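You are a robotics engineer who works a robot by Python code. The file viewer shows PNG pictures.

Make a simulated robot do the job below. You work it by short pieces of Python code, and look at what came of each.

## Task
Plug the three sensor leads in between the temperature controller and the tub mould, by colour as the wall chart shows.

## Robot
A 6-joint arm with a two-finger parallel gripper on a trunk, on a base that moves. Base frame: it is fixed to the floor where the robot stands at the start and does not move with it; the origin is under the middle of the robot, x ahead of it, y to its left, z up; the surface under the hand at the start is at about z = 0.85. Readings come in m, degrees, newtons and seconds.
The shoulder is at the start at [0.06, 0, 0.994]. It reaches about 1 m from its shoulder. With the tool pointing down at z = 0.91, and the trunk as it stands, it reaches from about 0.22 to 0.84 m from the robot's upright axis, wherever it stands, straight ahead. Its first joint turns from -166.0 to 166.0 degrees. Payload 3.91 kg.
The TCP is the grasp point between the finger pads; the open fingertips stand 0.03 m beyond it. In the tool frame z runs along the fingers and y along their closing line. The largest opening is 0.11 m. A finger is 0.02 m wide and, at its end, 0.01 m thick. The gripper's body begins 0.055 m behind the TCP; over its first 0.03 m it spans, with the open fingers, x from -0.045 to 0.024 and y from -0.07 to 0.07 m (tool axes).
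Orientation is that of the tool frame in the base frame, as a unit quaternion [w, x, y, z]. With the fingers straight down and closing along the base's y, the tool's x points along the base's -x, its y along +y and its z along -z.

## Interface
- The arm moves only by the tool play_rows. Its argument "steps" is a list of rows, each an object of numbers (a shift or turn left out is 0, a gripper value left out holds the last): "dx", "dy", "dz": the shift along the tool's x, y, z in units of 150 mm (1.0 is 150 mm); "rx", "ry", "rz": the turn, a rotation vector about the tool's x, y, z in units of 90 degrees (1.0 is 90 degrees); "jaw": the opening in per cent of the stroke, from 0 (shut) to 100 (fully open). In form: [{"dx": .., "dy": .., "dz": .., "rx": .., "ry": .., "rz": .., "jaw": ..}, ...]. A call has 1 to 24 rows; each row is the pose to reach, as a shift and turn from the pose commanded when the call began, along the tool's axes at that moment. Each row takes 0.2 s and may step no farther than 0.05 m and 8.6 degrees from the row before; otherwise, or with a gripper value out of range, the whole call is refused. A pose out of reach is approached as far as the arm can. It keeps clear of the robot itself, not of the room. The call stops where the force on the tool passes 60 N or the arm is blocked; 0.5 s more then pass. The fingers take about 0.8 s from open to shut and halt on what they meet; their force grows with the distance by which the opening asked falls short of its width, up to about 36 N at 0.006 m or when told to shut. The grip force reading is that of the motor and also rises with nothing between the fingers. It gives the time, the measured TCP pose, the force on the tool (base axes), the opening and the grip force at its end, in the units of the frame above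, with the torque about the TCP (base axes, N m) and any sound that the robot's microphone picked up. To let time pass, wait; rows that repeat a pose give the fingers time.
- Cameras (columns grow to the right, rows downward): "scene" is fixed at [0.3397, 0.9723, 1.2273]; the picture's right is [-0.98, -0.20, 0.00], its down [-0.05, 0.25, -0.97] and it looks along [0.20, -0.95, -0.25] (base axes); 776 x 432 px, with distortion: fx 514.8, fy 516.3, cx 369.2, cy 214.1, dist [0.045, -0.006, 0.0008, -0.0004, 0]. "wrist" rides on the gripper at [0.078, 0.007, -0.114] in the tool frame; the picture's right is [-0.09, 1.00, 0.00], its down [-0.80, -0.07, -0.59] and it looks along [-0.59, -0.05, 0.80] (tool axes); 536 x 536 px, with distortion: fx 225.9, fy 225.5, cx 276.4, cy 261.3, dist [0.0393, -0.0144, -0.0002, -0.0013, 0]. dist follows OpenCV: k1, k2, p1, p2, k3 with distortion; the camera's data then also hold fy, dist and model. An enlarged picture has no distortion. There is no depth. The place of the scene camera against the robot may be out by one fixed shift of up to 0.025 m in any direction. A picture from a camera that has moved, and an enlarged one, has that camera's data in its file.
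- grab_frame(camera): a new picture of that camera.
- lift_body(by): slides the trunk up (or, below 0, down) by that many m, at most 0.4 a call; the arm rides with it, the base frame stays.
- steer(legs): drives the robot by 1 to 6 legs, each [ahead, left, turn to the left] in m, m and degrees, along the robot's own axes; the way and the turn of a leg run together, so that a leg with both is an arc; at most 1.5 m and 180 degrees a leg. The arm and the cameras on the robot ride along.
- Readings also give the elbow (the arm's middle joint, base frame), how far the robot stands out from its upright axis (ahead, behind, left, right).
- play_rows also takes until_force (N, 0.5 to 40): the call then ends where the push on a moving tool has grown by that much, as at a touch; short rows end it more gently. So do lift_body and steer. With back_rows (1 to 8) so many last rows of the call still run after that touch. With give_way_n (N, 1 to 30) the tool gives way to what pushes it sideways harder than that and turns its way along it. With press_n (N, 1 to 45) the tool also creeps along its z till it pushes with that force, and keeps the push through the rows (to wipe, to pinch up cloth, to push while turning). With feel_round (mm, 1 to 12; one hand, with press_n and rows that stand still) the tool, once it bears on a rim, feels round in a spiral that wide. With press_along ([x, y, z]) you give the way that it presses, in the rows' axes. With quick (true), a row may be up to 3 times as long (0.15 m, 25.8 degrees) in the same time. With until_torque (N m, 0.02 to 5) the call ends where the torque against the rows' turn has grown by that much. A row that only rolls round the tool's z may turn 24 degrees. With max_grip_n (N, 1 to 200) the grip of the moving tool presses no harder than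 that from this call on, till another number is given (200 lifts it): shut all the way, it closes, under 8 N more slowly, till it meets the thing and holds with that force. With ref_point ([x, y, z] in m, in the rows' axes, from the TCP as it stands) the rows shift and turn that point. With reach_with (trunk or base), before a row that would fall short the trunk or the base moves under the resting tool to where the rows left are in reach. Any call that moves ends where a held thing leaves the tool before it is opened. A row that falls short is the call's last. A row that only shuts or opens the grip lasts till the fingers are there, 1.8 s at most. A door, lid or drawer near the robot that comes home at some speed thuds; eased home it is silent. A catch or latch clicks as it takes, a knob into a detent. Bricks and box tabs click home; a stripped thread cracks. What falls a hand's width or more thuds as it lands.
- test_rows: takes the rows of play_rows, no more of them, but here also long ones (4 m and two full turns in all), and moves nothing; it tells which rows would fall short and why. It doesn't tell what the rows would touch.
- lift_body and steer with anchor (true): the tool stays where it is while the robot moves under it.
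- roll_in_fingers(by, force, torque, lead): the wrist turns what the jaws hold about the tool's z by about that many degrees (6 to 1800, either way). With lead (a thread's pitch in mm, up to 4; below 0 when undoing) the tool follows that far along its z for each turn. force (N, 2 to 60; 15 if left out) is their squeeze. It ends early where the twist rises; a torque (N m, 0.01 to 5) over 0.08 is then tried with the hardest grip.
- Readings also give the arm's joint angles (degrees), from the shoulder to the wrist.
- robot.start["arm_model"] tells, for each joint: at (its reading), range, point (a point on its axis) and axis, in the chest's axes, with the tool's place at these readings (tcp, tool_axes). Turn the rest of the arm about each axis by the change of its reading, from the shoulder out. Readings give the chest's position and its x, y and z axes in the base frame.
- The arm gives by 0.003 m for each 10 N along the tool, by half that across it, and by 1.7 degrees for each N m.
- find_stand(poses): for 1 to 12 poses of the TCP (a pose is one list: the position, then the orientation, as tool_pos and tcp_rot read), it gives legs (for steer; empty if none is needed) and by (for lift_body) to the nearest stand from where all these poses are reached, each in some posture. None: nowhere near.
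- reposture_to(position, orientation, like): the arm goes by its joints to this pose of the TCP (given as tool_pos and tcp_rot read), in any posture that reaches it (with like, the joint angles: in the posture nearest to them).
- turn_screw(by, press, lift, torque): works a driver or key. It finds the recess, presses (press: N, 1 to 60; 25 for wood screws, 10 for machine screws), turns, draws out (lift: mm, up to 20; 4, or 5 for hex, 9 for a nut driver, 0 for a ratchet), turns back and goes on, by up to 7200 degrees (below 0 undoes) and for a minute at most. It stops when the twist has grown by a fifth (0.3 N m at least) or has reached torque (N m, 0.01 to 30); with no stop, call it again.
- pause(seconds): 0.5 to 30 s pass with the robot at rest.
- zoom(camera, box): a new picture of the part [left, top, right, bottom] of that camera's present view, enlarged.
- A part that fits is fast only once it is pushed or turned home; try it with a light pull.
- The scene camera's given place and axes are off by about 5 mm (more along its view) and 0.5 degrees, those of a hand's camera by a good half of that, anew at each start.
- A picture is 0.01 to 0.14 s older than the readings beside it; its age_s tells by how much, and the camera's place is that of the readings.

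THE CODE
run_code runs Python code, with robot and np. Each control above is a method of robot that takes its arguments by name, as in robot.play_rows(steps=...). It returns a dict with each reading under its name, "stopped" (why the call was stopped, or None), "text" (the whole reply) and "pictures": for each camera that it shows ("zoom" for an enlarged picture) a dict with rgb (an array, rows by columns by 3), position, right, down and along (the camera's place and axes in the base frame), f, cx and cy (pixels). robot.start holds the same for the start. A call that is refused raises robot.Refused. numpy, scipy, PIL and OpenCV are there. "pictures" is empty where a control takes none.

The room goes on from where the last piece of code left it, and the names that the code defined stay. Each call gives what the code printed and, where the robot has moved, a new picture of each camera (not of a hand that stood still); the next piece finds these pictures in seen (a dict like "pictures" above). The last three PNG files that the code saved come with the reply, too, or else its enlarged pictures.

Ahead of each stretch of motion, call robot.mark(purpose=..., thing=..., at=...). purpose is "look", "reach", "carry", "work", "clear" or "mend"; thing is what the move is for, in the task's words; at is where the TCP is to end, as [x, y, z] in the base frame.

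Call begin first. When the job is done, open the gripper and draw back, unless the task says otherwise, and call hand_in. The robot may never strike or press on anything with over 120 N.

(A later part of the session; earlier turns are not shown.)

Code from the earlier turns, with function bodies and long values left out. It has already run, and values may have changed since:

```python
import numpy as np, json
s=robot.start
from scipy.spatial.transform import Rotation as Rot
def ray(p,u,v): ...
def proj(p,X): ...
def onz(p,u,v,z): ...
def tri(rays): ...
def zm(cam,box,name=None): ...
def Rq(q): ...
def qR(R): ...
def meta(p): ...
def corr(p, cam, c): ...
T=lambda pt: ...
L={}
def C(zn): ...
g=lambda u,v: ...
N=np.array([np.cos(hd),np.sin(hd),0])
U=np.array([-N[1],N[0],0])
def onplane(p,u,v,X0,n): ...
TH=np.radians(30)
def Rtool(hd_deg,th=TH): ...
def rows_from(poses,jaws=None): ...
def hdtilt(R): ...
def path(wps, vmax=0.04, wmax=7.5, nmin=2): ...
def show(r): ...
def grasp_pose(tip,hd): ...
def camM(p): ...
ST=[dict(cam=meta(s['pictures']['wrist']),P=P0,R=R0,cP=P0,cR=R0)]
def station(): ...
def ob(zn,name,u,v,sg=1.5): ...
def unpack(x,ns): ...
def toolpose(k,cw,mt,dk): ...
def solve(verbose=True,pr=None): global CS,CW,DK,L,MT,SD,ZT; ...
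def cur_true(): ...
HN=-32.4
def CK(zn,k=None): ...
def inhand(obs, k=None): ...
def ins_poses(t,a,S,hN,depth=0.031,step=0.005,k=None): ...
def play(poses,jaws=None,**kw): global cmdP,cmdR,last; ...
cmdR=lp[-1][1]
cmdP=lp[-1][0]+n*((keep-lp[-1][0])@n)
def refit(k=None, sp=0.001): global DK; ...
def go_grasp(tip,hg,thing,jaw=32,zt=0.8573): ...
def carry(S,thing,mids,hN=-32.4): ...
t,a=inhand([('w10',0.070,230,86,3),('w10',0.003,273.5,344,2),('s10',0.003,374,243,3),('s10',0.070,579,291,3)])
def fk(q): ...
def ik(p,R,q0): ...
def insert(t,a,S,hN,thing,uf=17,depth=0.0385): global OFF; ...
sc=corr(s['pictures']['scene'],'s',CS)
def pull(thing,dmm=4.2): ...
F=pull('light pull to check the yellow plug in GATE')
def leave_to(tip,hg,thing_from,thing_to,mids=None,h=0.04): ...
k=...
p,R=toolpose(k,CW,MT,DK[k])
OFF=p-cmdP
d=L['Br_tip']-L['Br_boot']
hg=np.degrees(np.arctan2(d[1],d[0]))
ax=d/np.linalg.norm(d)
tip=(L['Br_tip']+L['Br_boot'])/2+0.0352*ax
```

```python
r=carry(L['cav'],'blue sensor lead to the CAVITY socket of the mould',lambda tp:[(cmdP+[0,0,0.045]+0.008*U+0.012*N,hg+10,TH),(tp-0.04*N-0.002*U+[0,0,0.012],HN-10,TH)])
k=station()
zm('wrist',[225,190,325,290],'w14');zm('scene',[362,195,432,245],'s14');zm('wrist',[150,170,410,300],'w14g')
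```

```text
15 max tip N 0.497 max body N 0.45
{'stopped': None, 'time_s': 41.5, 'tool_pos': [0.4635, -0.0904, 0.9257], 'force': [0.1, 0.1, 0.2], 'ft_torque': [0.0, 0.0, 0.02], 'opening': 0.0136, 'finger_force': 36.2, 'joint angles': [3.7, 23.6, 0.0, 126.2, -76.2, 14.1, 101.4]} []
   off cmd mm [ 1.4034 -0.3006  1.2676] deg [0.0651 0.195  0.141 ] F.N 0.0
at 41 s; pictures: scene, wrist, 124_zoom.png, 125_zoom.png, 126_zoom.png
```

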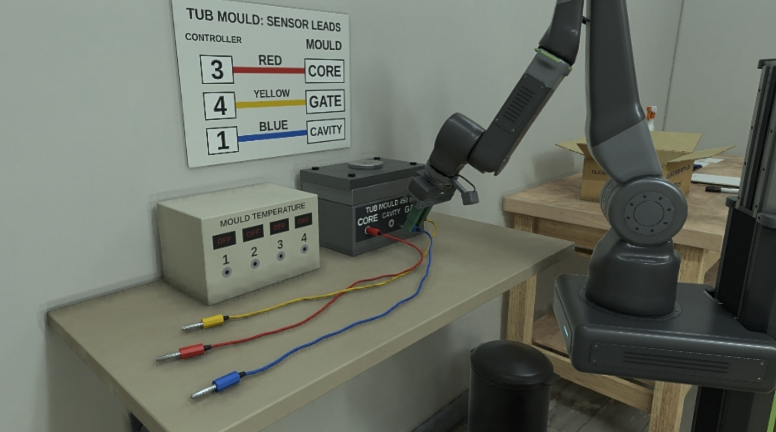

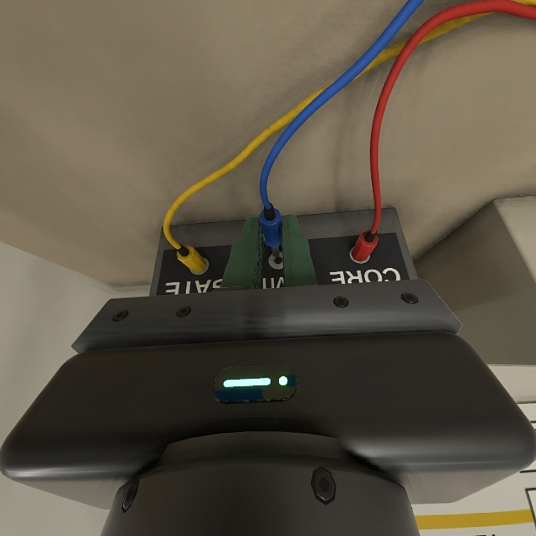

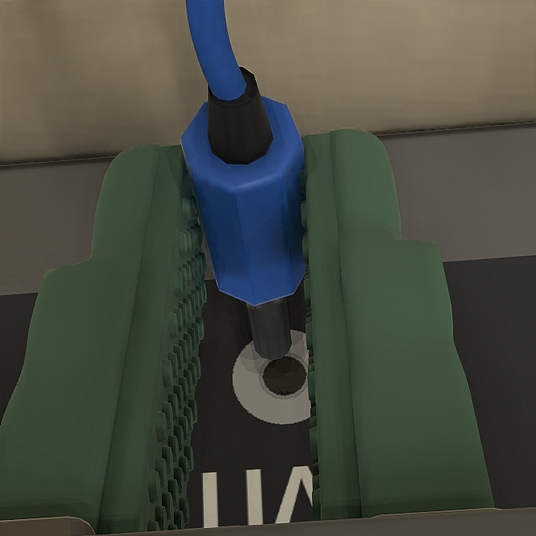

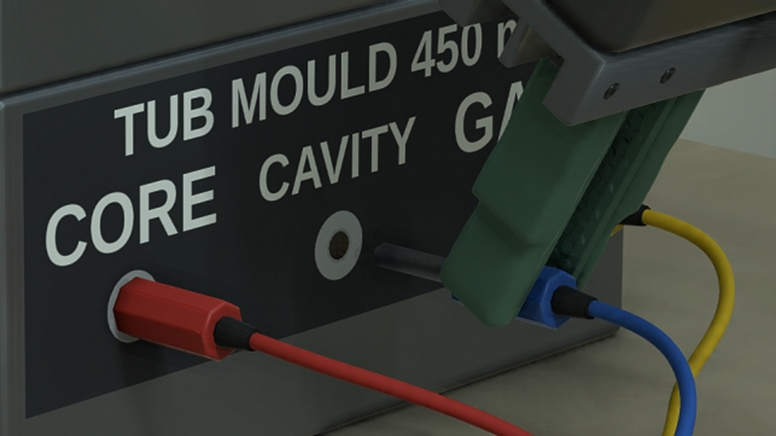

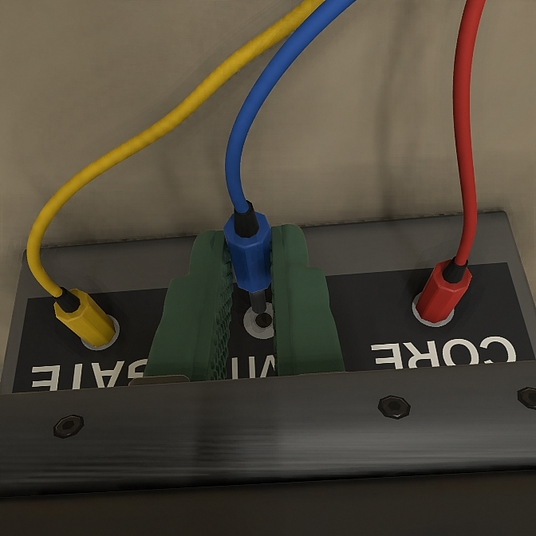

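```python
ob('w14','cav',283.5,375.5,1.5);ob('s14','cav',339.5,245,1.5)
p,R=refit()
t,a=inhand([('w14',0.070,230,82,3),('w14',0.003,273,341,2),('s14',0.003,387,256,3),('s14',0.070,592,307,3)])
e=L['cav']-t;print('socket - tip (N,U,z) mm',e@N*1e3,e@U*1e3,e[2]*1e3)
assert abs(e@U)<0.002 and abs(e[2])<0.002 and abs(a[2])<0.03
r=insert(t,a,L['cav'],-32.4,'push the blue plug home in CAVITY')
zm('wrist',[225,190,325,290],'w15');zm('scene',[362,195,432,245],'s15');zm('scene',[140,295,270,410],'sL2')
```

```text
dk [ 0.3639  1.2401 -0.3379 -0.4556  0.1373 -0.0012] res [ 0.   0.1 -0.5 -0. ] 
 true-cmd [ 1.2569 -0.4778  0.0311] [-0.0562  0.1847  0.1044]
in hand mm [ 0.2042 -0.5168 -0.6007] pitch,yaw [-0.4535 -0.2704] res [ 0.   0.4  0.4 -0.3 -0.4 -0.5  0.6  0.6]
heading -32.73330927420019 elev 0.26826280698053323
socket - tip (N,U,z) mm 12.353399136018206 0.5444366984204905 -0.40611476182106365
stopped in row 13: the force on the tool changed by as much as was asked; the commanded pose now lies on the row's line, as far along as the tool got
{'stopped': "stopped in row 13: the force on the tool changed by as much as was asked; the commanded pose now lies on the row's line, as far along as the tool got", 'time_s': 44.7, 'tool_pos': [0.4999, -0.1129, 0.9248], 'force': [-2.8, 4.5, 2.2], 'ft_torque': [0.07, 0.07, 0.05], 'opening': 0.0136, 'finger_force': 36.1, 'joint angles': [5.1, 27.2, 0.0, 119.5, -64.3, 14.2, 87.3]} [('heard', 'snap')]
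   off cmd mm [1.38   0.0673 0.5034] deg [-0.2378  0.0061 -0.0478] F.N -4.8
depth mm 30.653182881440305
at 45 s; pictures: scene, wrist, 131_zoom.png, 132_zoom.png, 133_zoom.png
```

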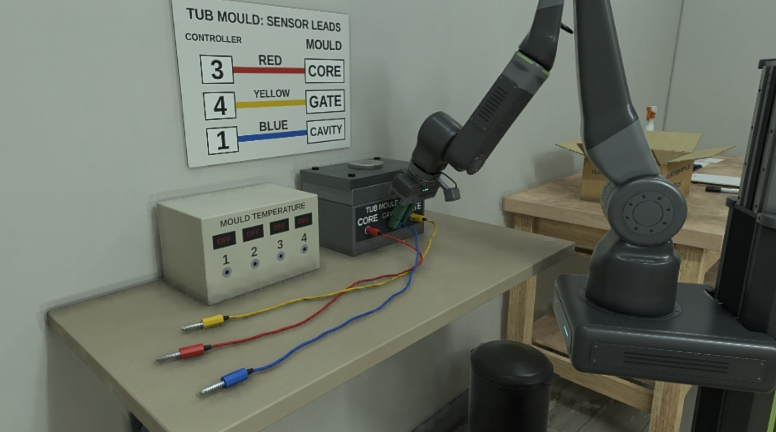

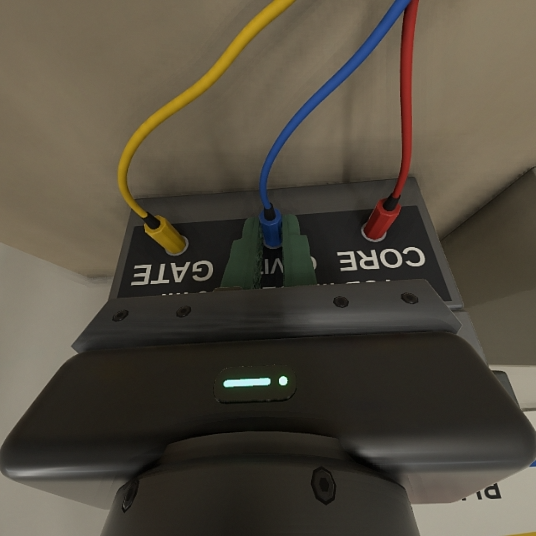

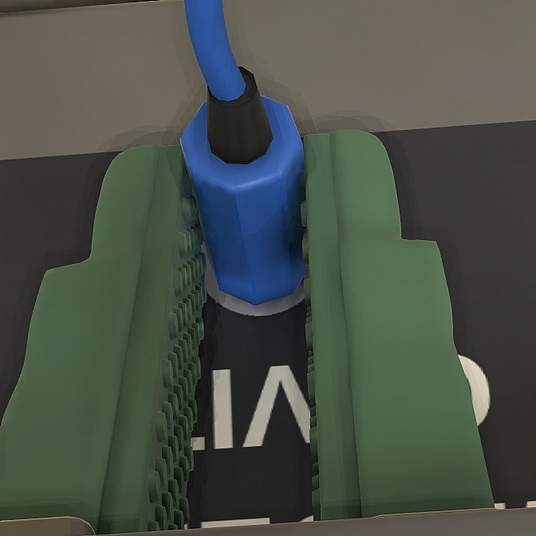

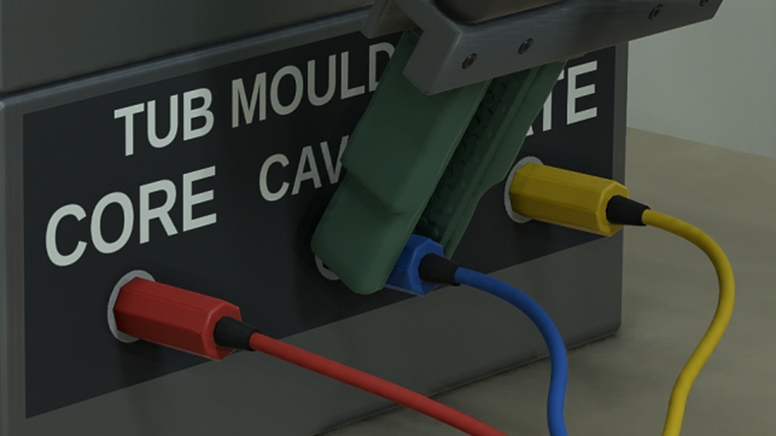

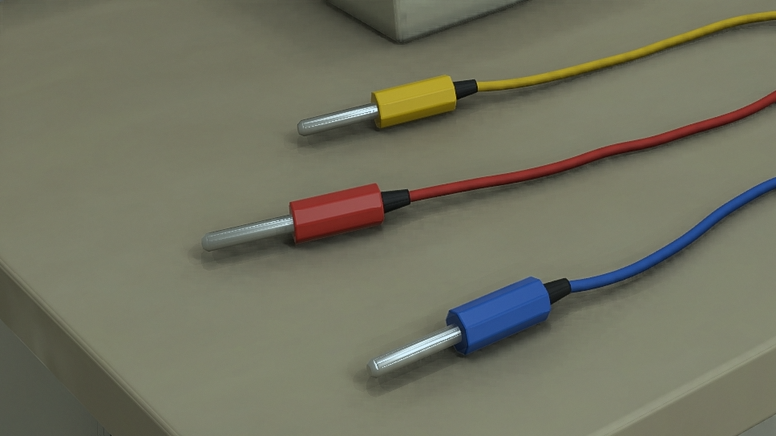

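```python
def plug_from(zn,tipuv,bootuv,k=None):
    c=C(zn) if k is None else CK(zn,k)
    t=onz(c,*tipuv,0.857);b=onz(c,*bootuv,0.857);d=t-b;ax=d/np.linalg.norm(d)
    tip=(t+b)/2+0.0352*ax;hg=np.degrees(np.arctan2(d[1],d[0]))
    print('tip',tip,'N,U',round(tip@N,4),round(tip@U,4),'hd',round(hg,1),'len',round(np.linalg.norm(d),4));return tip,hg
Yt,Yh=plug_from('sL2',(299,128.5),(477,86.5))
Rt_,Rh=plug_from('sL2',(204,243.5),(410,196))
Bt,Bh=plug_from('sL2',(370,370),(569,287))
X=onz(C('sL2'),401,42,0.85);print('corner',X@N,X@U, L['c1']@N)
hand=np.array([[x,y,z] for x in np.linspace(-.024,.024,5) for y in(-.056,0,.056) for z in np.linspace(-.105,-.055,6)]+[[-.045,y,z] for y in(-.03,.03) for z in(-.055,-.095)]+[[x,y,z] for x in(.07,.102) for y in(-.02,.035) for z in(-.1,-.14)])
def clear_ctrl(p,R):
    W=p+hand@R.T
    dN=np.maximum(0.510-W@N,0);dU=np.maximum(np.maximum(W@U-0.62,0.38-W@U),0);dz=np.maximum(W[:,2]-1.0,0)
    return float(np.sqrt(dN**2+dU**2+dz**2).min())
p,R=grasp_pose(Yt,Yh);print(p,[round(clear_ctrl(p+[0,0,h],R),4) for h in(0,.02,.04,.06,.1)])
```

```text
tip [0.7581 0.3412 0.857 ] N,U 0.4573 0.6943 hd 42.7 len 0.0692
tip [0.7446 0.4243 0.857 ] N,U 0.4013 0.7572 hd 39.3 len 0.0694
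tip [0.651 0.481 0.857] N,U 0.2919 0.755 hd 53.8 len 0.0692
corner 0.5137017091374854 0.619136925173857 0.5114144999398612
[0.7152 0.3016 0.8822] [0.0153, 0.0153, 0.0153, 0.0154, 0.0315]
at 45 s; pictures: none, as the robot has not moved
```

```python
F=pull('light pull to check the blue plug in CAVITY')
if F>1.5:
    gp,_=grasp_pose(Yt,Yh)
    def mids(up,pre):
        a=up+0.10*U-0.03*N+[0,0,0.008]
        b=pre-0.09*U-0.025*N+[0,0,0.025]
        return [(a,HN+15,TH),(b,Yh-8,TH)]
    up=cmdP-0.025*N+[0,0,0.04];pre=gp-OFF+[0,0,0.04]
    tst=path([(up,HN,TH)]+mids(up,pre)+[(pre,Yh,TH)],vmax=0.04,wmax=7.5)
    cl=[round(clear_ctrl(p,R),3) for p,R in tst];print(cl);assert min(cl)>0.012
    r=leave_to(Yt,Yh,'blue plug in CAVITY','yellow sensor lead, plug at the controller end',mids)
    k=station();zm('wrist',[215,135,335,275],'w16');zm('scene',[165,265,275,350],'s16');zm('wrist',[0,60,200,300],'w16c')
```

```text
{'stopped': None, 'time_s': 45.6, 'tool_pos': [0.4999, -0.1127, 0.9246], 'force': [3.5, -0.1, 1.2], 'ft_torque': [0.0, -0.07, 0.02], 'opening': 0.0136, 'finger_force': 35.9, 'joint angles': [5.3, 27.1, 0.0, 119.9, -66.4, 14.0, 89.3]} []
   off cmd mm [ 4.9261 -1.9831  0.3034] deg [-0.3272 -0.2149 -0.138 ] F.N 3.0
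[0.163, 0.163, 0.143, 0.13, 0.116, 0.11, 0.095, 0.083, 0.071, 0.065, 0.057, 0.049, 0.041, 0.03, 0.021, 0.017]
16 42.692327039249555 [0.48, 0.461, 0.454, 0.45, 0.447, 0.447, 0.449, 0.452, 0.455, 0.459, 0.464, 0.469, 0.476, 0.486, 0.494, 0.498]
{'stopped': None, 'time_s': 46.5, 'tool_pos': [0.4974, -0.1128, 0.9255], 'force': [0.1, -0.1, -0.9], 'ft_torque': [0.04, 0.0, 0.0], 'opening': 0.0355, 'finger_force': 0.0, 'joint angles': [5.4, 26.9, 0.0, 120.2, -67.0, 13.9, 89.8]} []
   off cmd mm [ 2.4261 -2.0831  1.2034] deg [-0.3272 -0.2149 -0.138 ] F.N 0.1
{'stopped': None, 'time_s': 50.8, 'tool_pos': [0.7167, 0.3007, 0.9241], 'force': [-0.3, -0.3, 0.5], 'ft_torque': [-0.03, 0.0, -0.01], 'opening': 0.0355, 'finger_force': 0.0, 'joint angles': [-27.6, 52.4, 0.0, 59.6, 11.8, 39.1, -22.3]} []
   off cmd mm [ 2.7109 -1.4012  1.6503] deg [ 0.1199 -0.1882  0.0486] F.N -0.1
at 51 s; pictures: scene, wrist, 139_zoom.png, 140_zoom.png, 141_zoom.png
```

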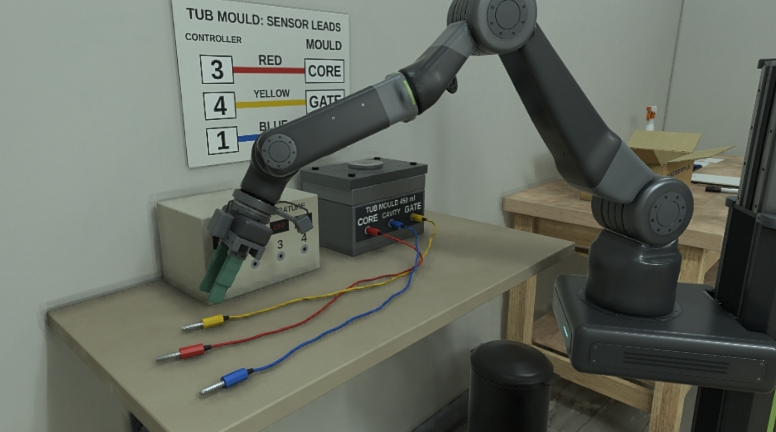

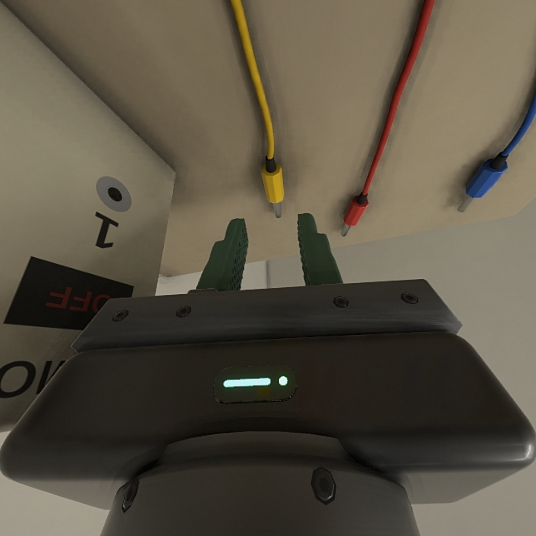

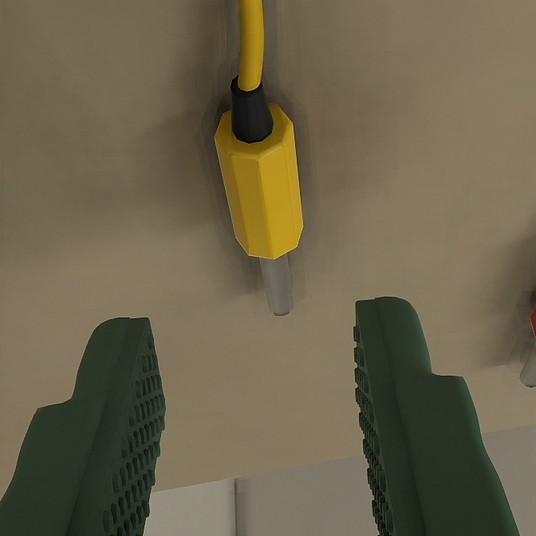

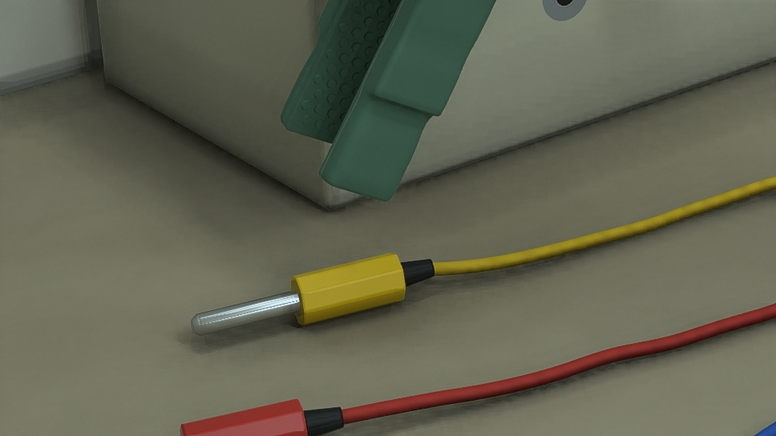

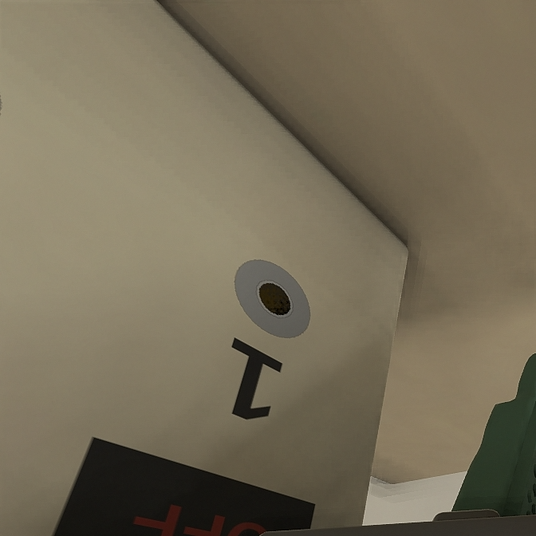

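```python
ob('w16','Y2_boot',247,85,2);ob('w16','Y2_tip',280,312,3);ob('s16','Y2_boot',433,268,3);ob('s16','Y2_tip',193,325,3)
ob('w16c','c1',274.5,298.5,1);ob('w16c','cFL',409,249,6)
ob('s16',(.01,.0278,.03),391,202,5);ob('s16',(-.01,.0278,.03),322,181,5);ob('s16',(-.01,-.0178,.03),286,129,5)
solve(pr=('Y2_tip','Y2_boot','c1','c3','c4'))
p,R=toolpose(k,CW,MT,DK[k]);OFF=p-cmdP
d=L['Y2_tip']-L['Y2_boot'];hg=np.degrees(np.arctan2(d[1],d[0]));print(hg,np.linalg.norm(d),OFF)
dd=L['c1']-L['c4'];print('ctrl normal',np.degrees(np.arctan2(dd[1],dd[0]))-90,np.linalg.norm(dd))
assert np.linalg.norm(OFF)<0.005 and abs(ZT-0.85)<0.001
ax=d/np.linalg.norm(d);tip=(L['Y2_tip']+L['Y2_boot'])/2+0.0352*ax
r=go_grasp(tip,hg,'yellow sensor lead, plug at the controller end')
zm('wrist',[225,190,325,290],'w17');zm('scene',[175,290,255,345],'s17')
```

```text
cost 34.3 scene [ 0.0109 -0.0075 -0.0128 -0.004   0.0024  0.0013] wrist [ 0.003   0.0003  0.0004 -0.0051 -0.0001 -0.0014] mount [-0.0005  0.0024  0.0002 -0.004  -0.0003 -0.0003] table 0.8503 0.007 0.0006
Y2_boot [0.7075 0.2947 0.8573] [0.0007 0.0007 0.0006]
Y2_tip [0.758  0.3425 0.8574] [0.001  0.001  0.0006]
c1 [0.7448 0.2201 0.8994] [0.0008 0.0006 0.0006]
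c3 [0.6855 0.1271 0.8993] [0.0006 0.0005 0.0006]
c4 [0.6558 0.0806 0.8993] [0.0006 0.0006 0.0005]
st 6 tool [ 0.282  -0.0569  0.9233] -read [ 0.0464 -0.6483  0.6382] -cmd [ 1.0074 -0.4382  0.1225] [0.1398 0.2978 0.2704]
st 7 tool [ 0.4635 -0.0906  0.9245] -read [ 0.0376 -0.2283 -1.2214] -cmd [ 1.441  -0.5289  0.0461] [-0.0339  0.1719  0.11  ]
st 8 tool [0.7162 0.3003 0.9235] -read [-0.4956 -0.3819 -0.6311] -cmd [ 2.2153 -1.7831  1.0192] [ 0.1712 -0.1047  0.0684]
43.427904509023655 0.06948148259440573 [ 0.0022 -0.0018  0.001 ]
ctrl normal -32.51969427885187 0.16541394077224175
{'stopped': None, 'time_s': 52.1, 'tool_pos': [0.7175, 0.3032, 0.8827], 'force': [-0.3, 0.3, -0.5], 'ft_torque': [0.0, -0.02, -0.02], 'opening': 0.0355, 'finger_force': 0.0, 'joint angles': [-27.6, 55.7, 0.0, 60.2, 13.5, 35.6, -25.1]} []
   off cmd mm [ 3.7859 -1.2622  1.2384] deg [-0.0929  0.044  -0.1721] F.N -0.4
{'stopped': None, 'time_s': 52.8, 'tool_pos': [0.7172, 0.3047, 0.8817], 'force': [0.6, 0.3, -0.3], 'ft_torque': [0.01, 0.0, 0.02], 'opening': 0.0137, 'finger_force': 35.8, 'joint angles': [-27.6, 55.8, 0.0, 60.2, 13.4, 35.7, -24.9]} []
   off cmd mm [3.4859 0.2378 0.2384] deg [ 0.0099  0.0849 -0.1996] F.N 0.3
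at 53 s; pictures: scene, wrist, 145_zoom.png, 146_zoom.png
```

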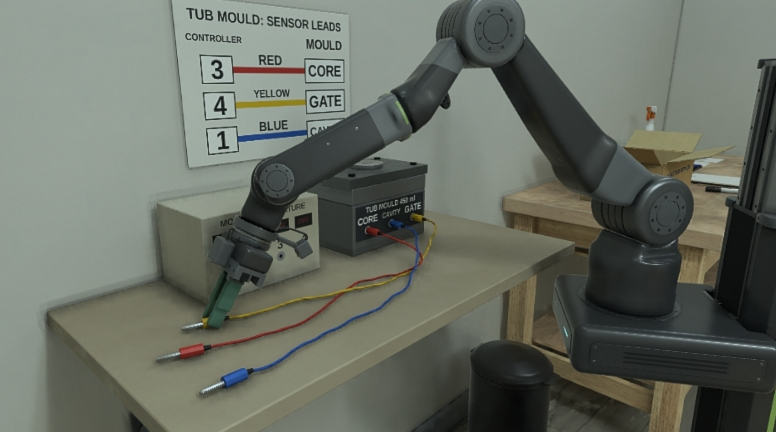

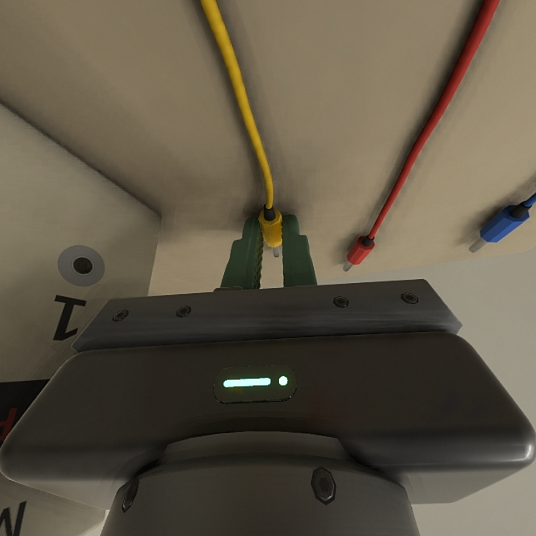

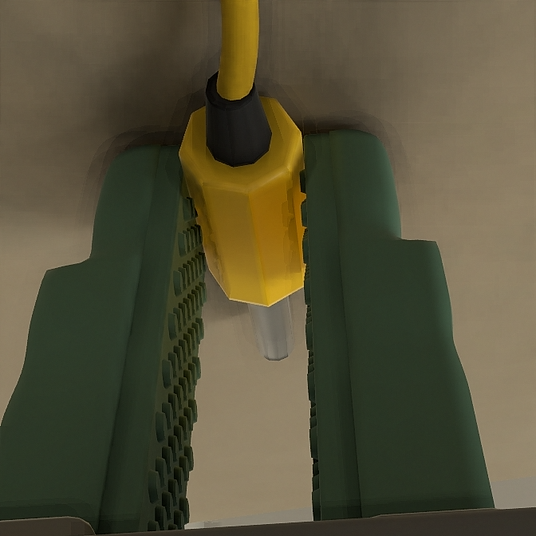

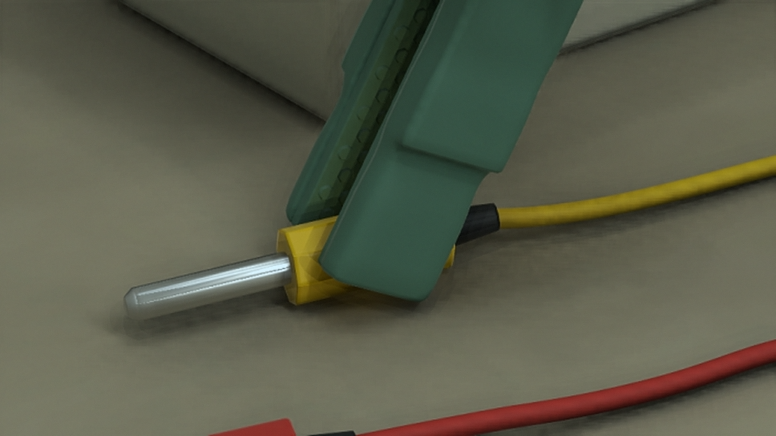

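```python
r=carry(L['c4'],'yellow sensor lead to socket 4 of the controller',lambda tp:[(cmdP+[0,0,0.04]-0.025*U-0.018*N,hg-6,TH),(tp-0.028*N+0.05*U+[0,0,0.012],HN+14,TH)],hN=-32.5)
k=station()
zm('wrist',[225,190,325,290],'w18');zm('scene',[280,222,350,272],'s18');zm('wrist',[310,200,490,300],'w18g')
```

```text
13 max tip N 0.496 max body N 0.491
{'stopped': None, 'time_s': 56.0, 'tool_pos': [0.5975, 0.1192, 0.9241], 'force': [0.0, 0.1, 0.4], 'ft_torque': [0.02, -0.02, 0.0], 'opening': 0.0137, 'finger_force': 36.3, 'joint angles': [-26.6, 38.6, 0.0, 96.8, -45.1, 37.2, 94.0]} []
   off cmd mm [ 3.2219 -1.0017  0.6216] deg [ 0.093   0.1558 -0.0804] F.N -0.1
at 56 s; pictures: scene, wrist, 150_zoom.png, 151_zoom.png, 152_zoom.png
```

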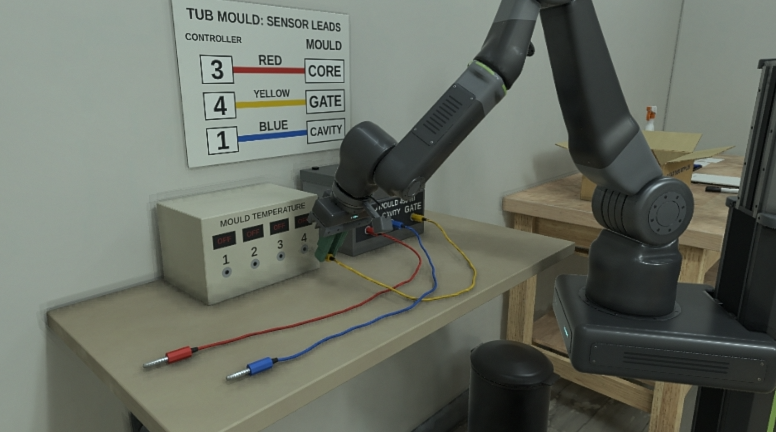

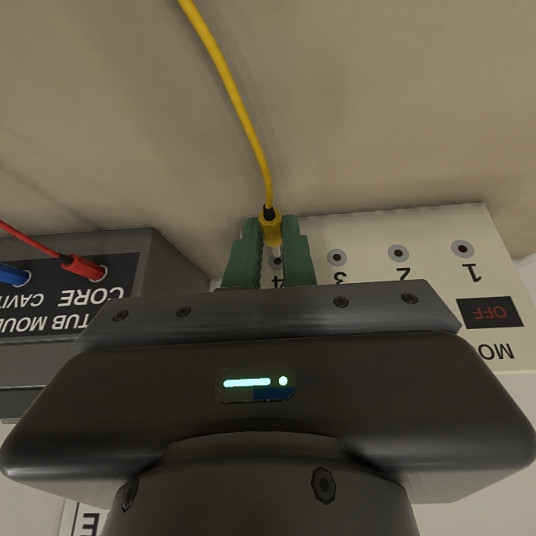

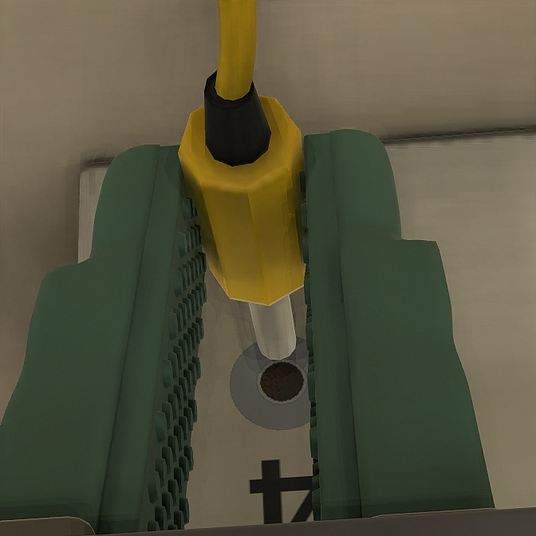

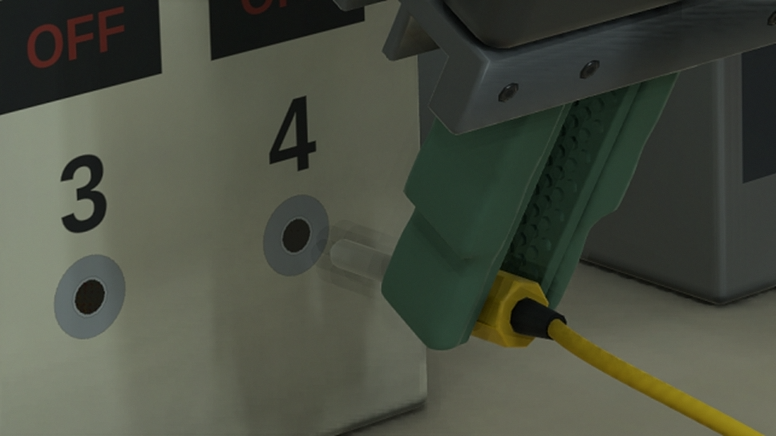

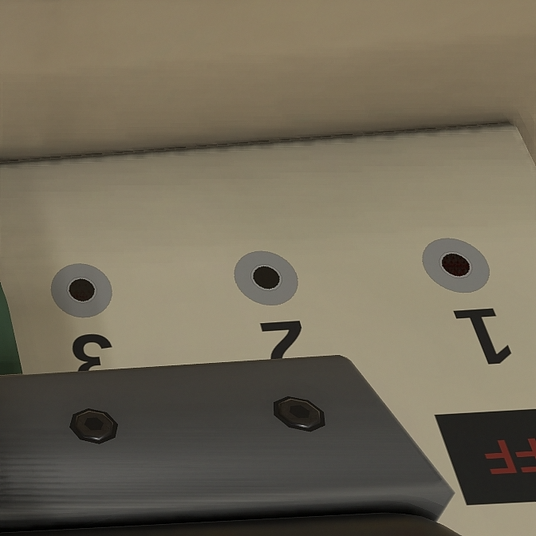

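```python
ob('w18','c4',281.5,381,1.5);ob('s18','c4',296,235,1.5);ob('s18','c3',89.5,296.5,1.5)
ob('w18g','c3',81.5,289.5,0.8);ob('w18g','c2',266,277,0.8);ob('w18g','c1',455.5,264.5,0.8)
solve(pr=('c1','c3','c4'))
dd=L['c1']-L['c4'];HC=np.degrees(np.arctan2(dd[1],dd[0]))-90;print(HC)
t,a=inhand([('w18',0.070,229,84,3),('w18',0.003,275,341,2),('s18',0.003,346,254,3),('s18',0.070,555,326,3)])
e=L['c4']-t;print('socket - tip (N,U,z) mm',e@N*1e3,e@U*1e3,e[2]*1e3)
assert abs(e@U)<0.002 and abs(e[2])<0.002 and abs(a[2])<0.03 and abs(HC+32.4)<0.6
r=insert(t,a,L['c4'],HC,'push the yellow plug home in socket 4')
zm('wrist',[225,190,325,290],'w19');zm('scene',[280,222,350,272],'s19');zm('scene',[130,310,290,410],'sL3')
```

```text
cost 37.2 scene [ 0.0112 -0.007  -0.0126 -0.0041  0.0027  0.0014] wrist [ 0.0028  0.0003  0.0004 -0.005   0.0002 -0.0013] mount [-0.0004  0.0023  0.0001 -0.0042  0.0002 -0.    ] table 0.8503 0.007 0.0006
c1 [0.7451 0.22   0.8994] [0.0007 0.0005 0.0005]
c3 [0.6858 0.1272 0.8994] [0.0005 0.0005 0.0005]
c4 [0.6561 0.0808 0.8994] [0.0005 0.0005 0.0005]
st 7 tool [ 0.4636 -0.0906  0.9245] -read [ 0.1463 -0.2343 -1.2417] -cmd [ 1.5498 -0.5349  0.0258] [-0.0278  0.1846  0.1102]
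st 8 tool [0.7164 0.3004 0.9235] -read [-0.3021 -0.3404 -0.5562] -cmd [ 2.4088 -1.7416  1.0941] [ 0.1823 -0.0947  0.0693]
st 9 tool [0.5963 0.1195 0.9241] -read [-1.1905  0.2545  0.01  ] -cmd [ 2.0314 -0.7472  0.6317] [ 0.039   0.0488 -0.0976]
-32.592654036680734
in hand mm [ 0.4179 -0.2805 -0.7895] pitch,yaw [-0.2799  0.0759] res [ 0.1  0.4  0.1 -0.3 -0.3 -0.4  0.4  0.6]
heading -32.358663443441934 elev 0.23089660829709668
socket - tip (N,U,z) mm 13.65482576774585 -0.19363418265525495 -0.0006516003753231914
stopped in row 13: the force on the tool changed by as much as was asked; the commanded pose now lies on the row's line, as far along as the tool got
{'stopped': "stopped in row 13: the force on the tool changed by as much as was asked; the commanded pose now lies on the row's line, as far along as the tool got", 'time_s': 59.2, 'tool_pos': [0.6337, 0.0967, 0.9242], 'force': [-5.1, 4.2, 1.7], 'ft_torque': [0.02, 0.01, -0.01], 'opening': 0.0137, 'finger_force': 35.4, 'joint angles': [-22.5, 41.2, 0.0, 90.9, -41.2, 37.5, 86.2]} [('heard', 'snap')]
   off cmd mm [2.0081 0.3152 0.4905] deg [-0.0544  0.4288 -0.0475] F.N -6.6
depth mm 30.695874550760063
at 59 s; pictures: scene, wrist, 157_zoom.png, 158_zoom.png, 159_zoom.png
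```

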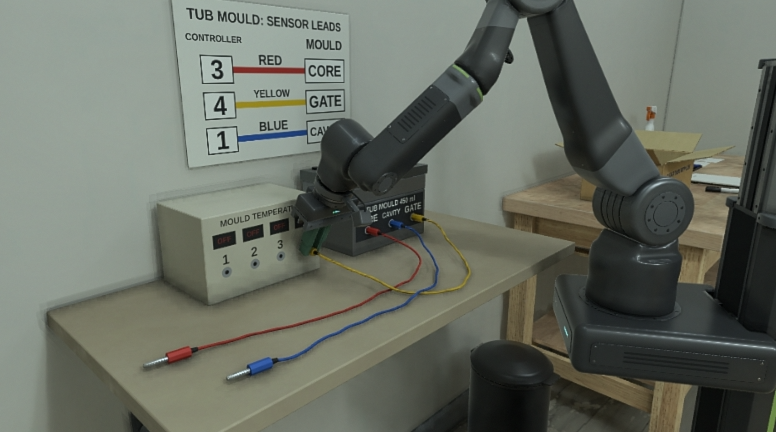

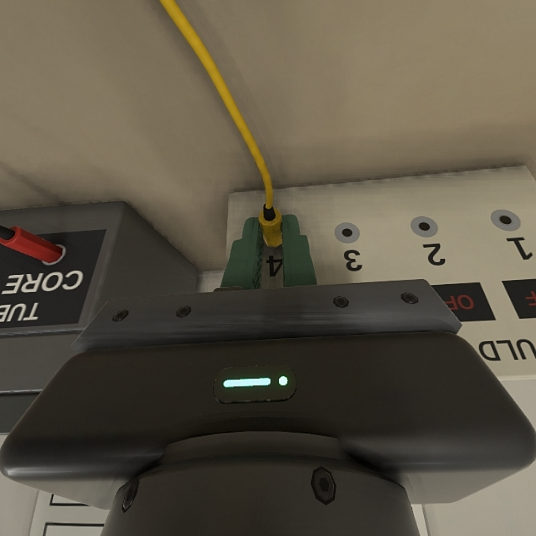

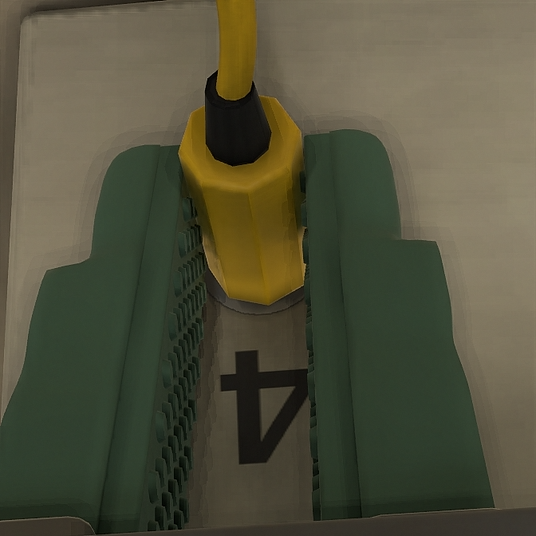

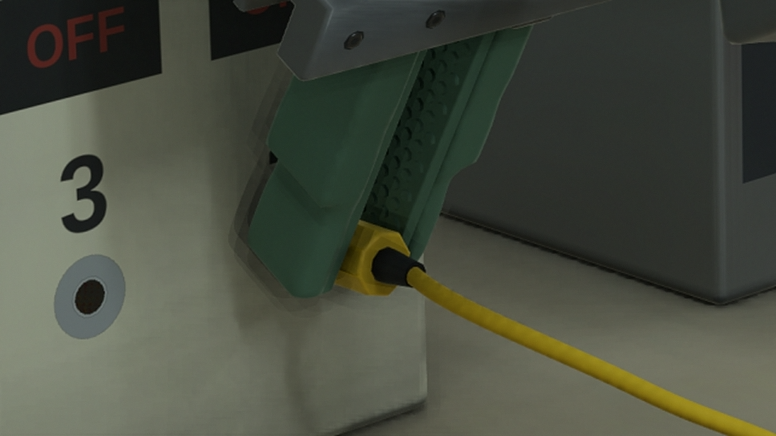

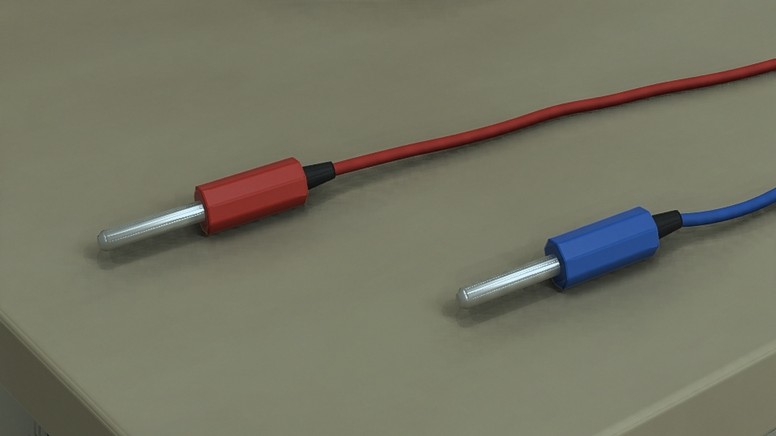

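```python
Rt_,Rh=plug_from('sL3',(99,242),(334,169))
Bt,Bh=plug_from('sL3',(459,300),(680,218.5))
F=pull('light pull to check the yellow plug in socket 4',4.5)
if F>1.5:
    gp,_=grasp_pose(Rt_,Rh)
    def mids(up,pre):
        return [(up+0.12*U-0.04*N+[0,0,0.005],HN+30,TH)]
    up=cmdP-0.025*N+[0,0,0.04];pre=gp-OFF+[0,0,0.04]
    tst=path([(up,HN,TH)]+mids(up,pre)+[(pre,Rh,TH)],vmax=0.04,wmax=7.5)
    cl=[round(clear_ctrl(p,R),3) for p,R in tst];print(cl);assert min(cl)>0.012
    r=leave_to(Rt_,Rh,'yellow plug in socket 4','red sensor lead, plug at the controller end',mids)
    k=station();zm('wrist',[215,135,335,275],'w20');zm('scene',[130,295,240,380],'s20');zm('scene',[270,222,340,272],'s20c')
```

```text
tip [0.752  0.4422 0.857 ] N,U 0.398 0.7763 hd 48.7 len 0.0699
tip [0.6343 0.4493 0.857 ] N,U 0.2948 0.7193 hd 49.8 len 0.0698
{'stopped': None, 'time_s': 60.1, 'tool_pos': [0.6334, 0.0961, 0.9244], 'force': [6.2, -1.8, -1.0], 'ft_torque': [-0.01, -0.08, 0.06], 'opening': 0.0137, 'finger_force': 36.2, 'joint angles': [-22.7, 41.0, 0.0, 91.8, -43.5, 36.9, 88.4]} []
   off cmd mm [ 5.5076 -2.696   0.6905] deg [-0.1865 -0.3828 -0.0927] F.N 6.2
[0.032, 0.061, 0.069, 0.074, 0.079, 0.081, 0.08, 0.079, 0.077, 0.075, 0.076, 0.083, 0.083, 0.081]
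14 48.711043531718644 [0.48, 0.46, 0.455, 0.453, 0.452, 0.45, 0.449, 0.448, 0.447, 0.446, 0.445, 0.444, 0.444, 0.444]
{'stopped': None, 'time_s': 61.8, 'tool_pos': [0.6335, 0.0966, 0.9246], 'force': [0.6, 0.7, -0.5], 'ft_torque': [0.03, -0.02, 0.0], 'opening': 0.0356, 'finger_force': 0.0, 'joint angles': [-22.7, 41.2, 0.0, 91.6, -43.3, 37.2, 88.1]} []
   off cmd mm [ 5.6076 -2.196   0.8905] deg [ 0.0259 -0.4451 -0.1491] F.N 0.1
{'stopped': None, 'time_s': 65.0, 'tool_pos': [0.7136, 0.398, 0.9234], 'force': [-0.1, 0.8, -0.4], 'ft_torque': [-0.01, -0.03, -0.04], 'opening': 0.0356, 'finger_force': 0.2, 'joint angles': [-34.2, 57.8, 0.0, 49.1, 10.1, 44.1, -19.8]} []
   off cmd mm [ 2.1173 -1.1159  1.5509] deg [ 0.1395 -0.0921  0.0018] F.N -0.5
at 65 s; pictures: scene, wrist, 165_zoom.png, 166_zoom.png, 167_zoom.png
```

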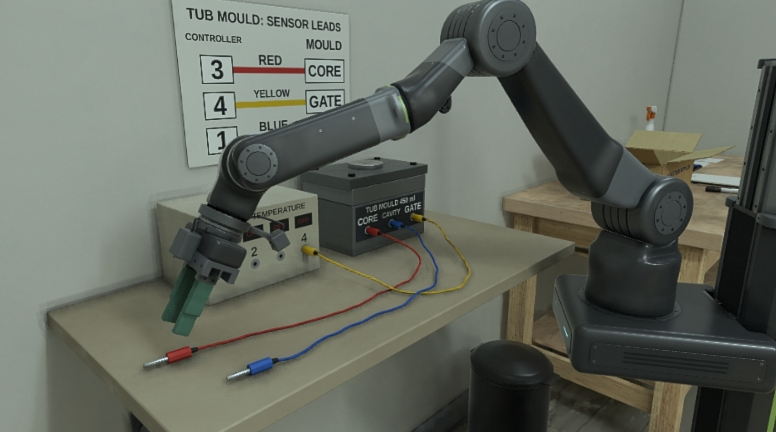

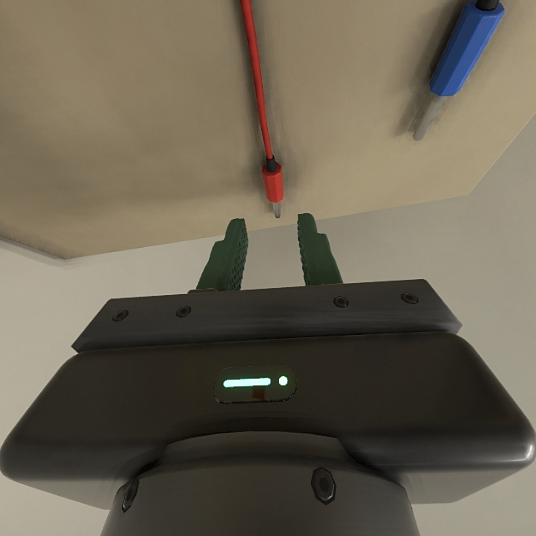

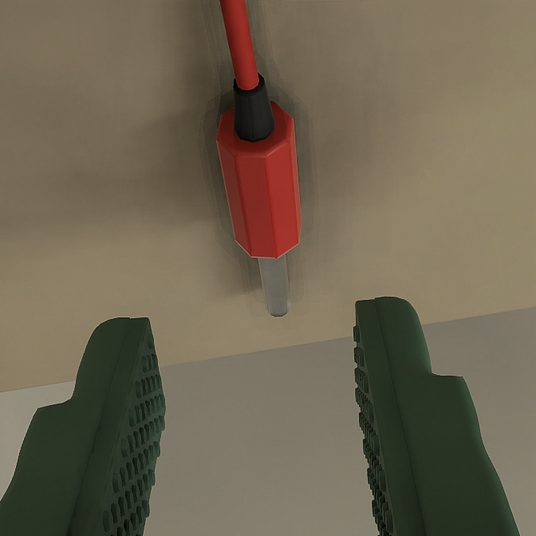

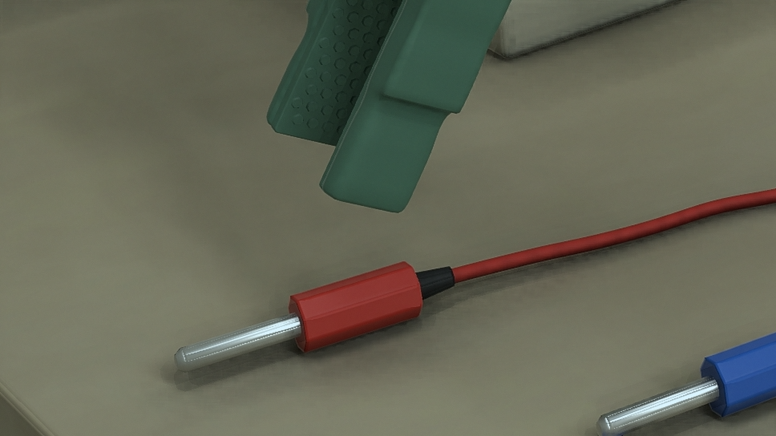

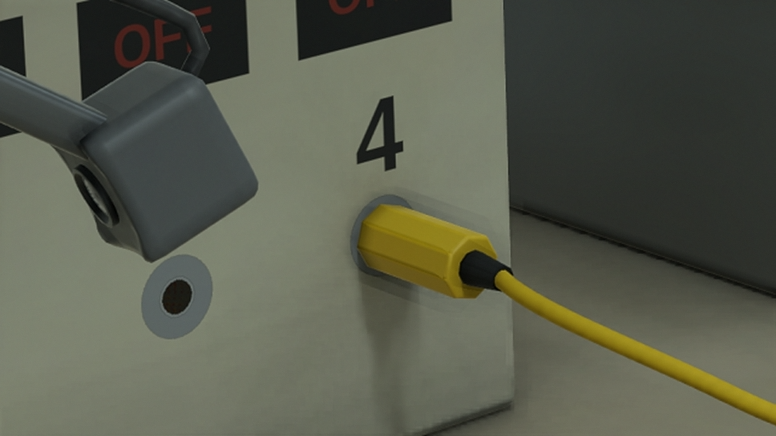

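```python
ob('w20','R2_boot',249,82,2);ob('w20','R2_tip',277.5,313,3);ob('s20','R2_boot',452,276,3);ob('s20','R2_tip',176,361,3)
ob('s20',(.01,.0278,.03),404,214,5);ob('s20',(-.01,.0278,.03),322,194,5);ob('s20',(-.01,-.0178,.03),271,131,5)
solve(pr=('R2_tip','R2_boot'))
p,R=toolpose(k,CW,MT,DK[k]);OFF=p-cmdP
d=L['R2_tip']-L['R2_boot'];hg=np.degrees(np.arctan2(d[1],d[0]));print(hg,np.linalg.norm(d),OFF)
assert np.linalg.norm(OFF)<0.005 and abs(ZT-0.85)<0.001
ax=d/np.linalg.norm(d);tip=(L['R2_tip']+L['R2_boot'])/2+0.0352*ax
r=go_grasp(tip,hg,'red sensor lead, plug at the controller end')
zm('wrist',[225,190,325,290],'w21');zm('scene',[135,320,225,380],'s21');zm('scene',[280,200,520,350],'s21c')
```

```text
cost 41.3 scene [ 0.011  -0.0071 -0.0128 -0.0039  0.0024  0.0013] wrist [ 0.0028  0.0003  0.0003 -0.0048  0.0006 -0.0014] mount [-0.0004  0.0023  0.0001 -0.004   0.0004 -0.0003] table 0.8504 0.007 0.0006
R2_boot [0.7055 0.3906 0.8574] [0.0007 0.0007 0.0006]
R2_tip [0.7515 0.4429 0.8576] [0.0009 0.0009 0.0006]
st 8 tool [0.7163 0.3004 0.9236] -read [-0.3927 -0.2664 -0.516 ] -cmd [ 2.3182 -1.6675  1.1343] [ 0.169  -0.0949  0.0658]
st 9 tool [0.5963 0.1195 0.9242] -read [-1.1992  0.2859  0.0683] -cmd [ 2.0227 -0.7158  0.69  ] [ 0.0287  0.0487 -0.0989]
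st 10 tool [0.7147 0.398  0.923 ] -read [ 1.1359  0.0154 -0.4387] -cmd [ 3.2532 -1.1005  1.1122] [ 0.243  -0.0916  0.0353]
48.67881430200375 0.06961666090271723 [ 0.0033 -0.0011  0.0011]
{'stopped': None, 'time_s': 66.1, 'tool_pos': [0.7129, 0.3992, 0.8822], 'force': [0.3, -0.6, -0.6], 'ft_torque': [-0.03, 0.0, 0.02], 'opening': 0.0356, 'finger_force': 0.0, 'joint angles': [-34.3, 60.4, 0.0, 50.8, 10.9, 39.8, -20.8]} []
   off cmd mm [ 2.9246 -1.3133  0.8315] deg [ 0.1504 -0.1044  0.0747] F.N 0.6
{'stopped': None, 'time_s': 67.1, 'tool_pos': [0.7131, 0.3991, 0.8818], 'force': [0.0, -0.3, -0.9], 'ft_torque': [0.01, 0.02, 0.0], 'opening': 0.0132, 'finger_force': 36.3, 'joint angles': [-34.3, 60.5, 0.0, 50.7, 10.8, 39.9, -20.8]} []
   off cmd mm [ 3.1246 -1.4133  0.4315] deg [0.2057 0.0421 0.06  ] F.N 0.2
at 67 s; pictures: scene, wrist, 171_zoom.png, 172_zoom.png, 173_zoom.png
```

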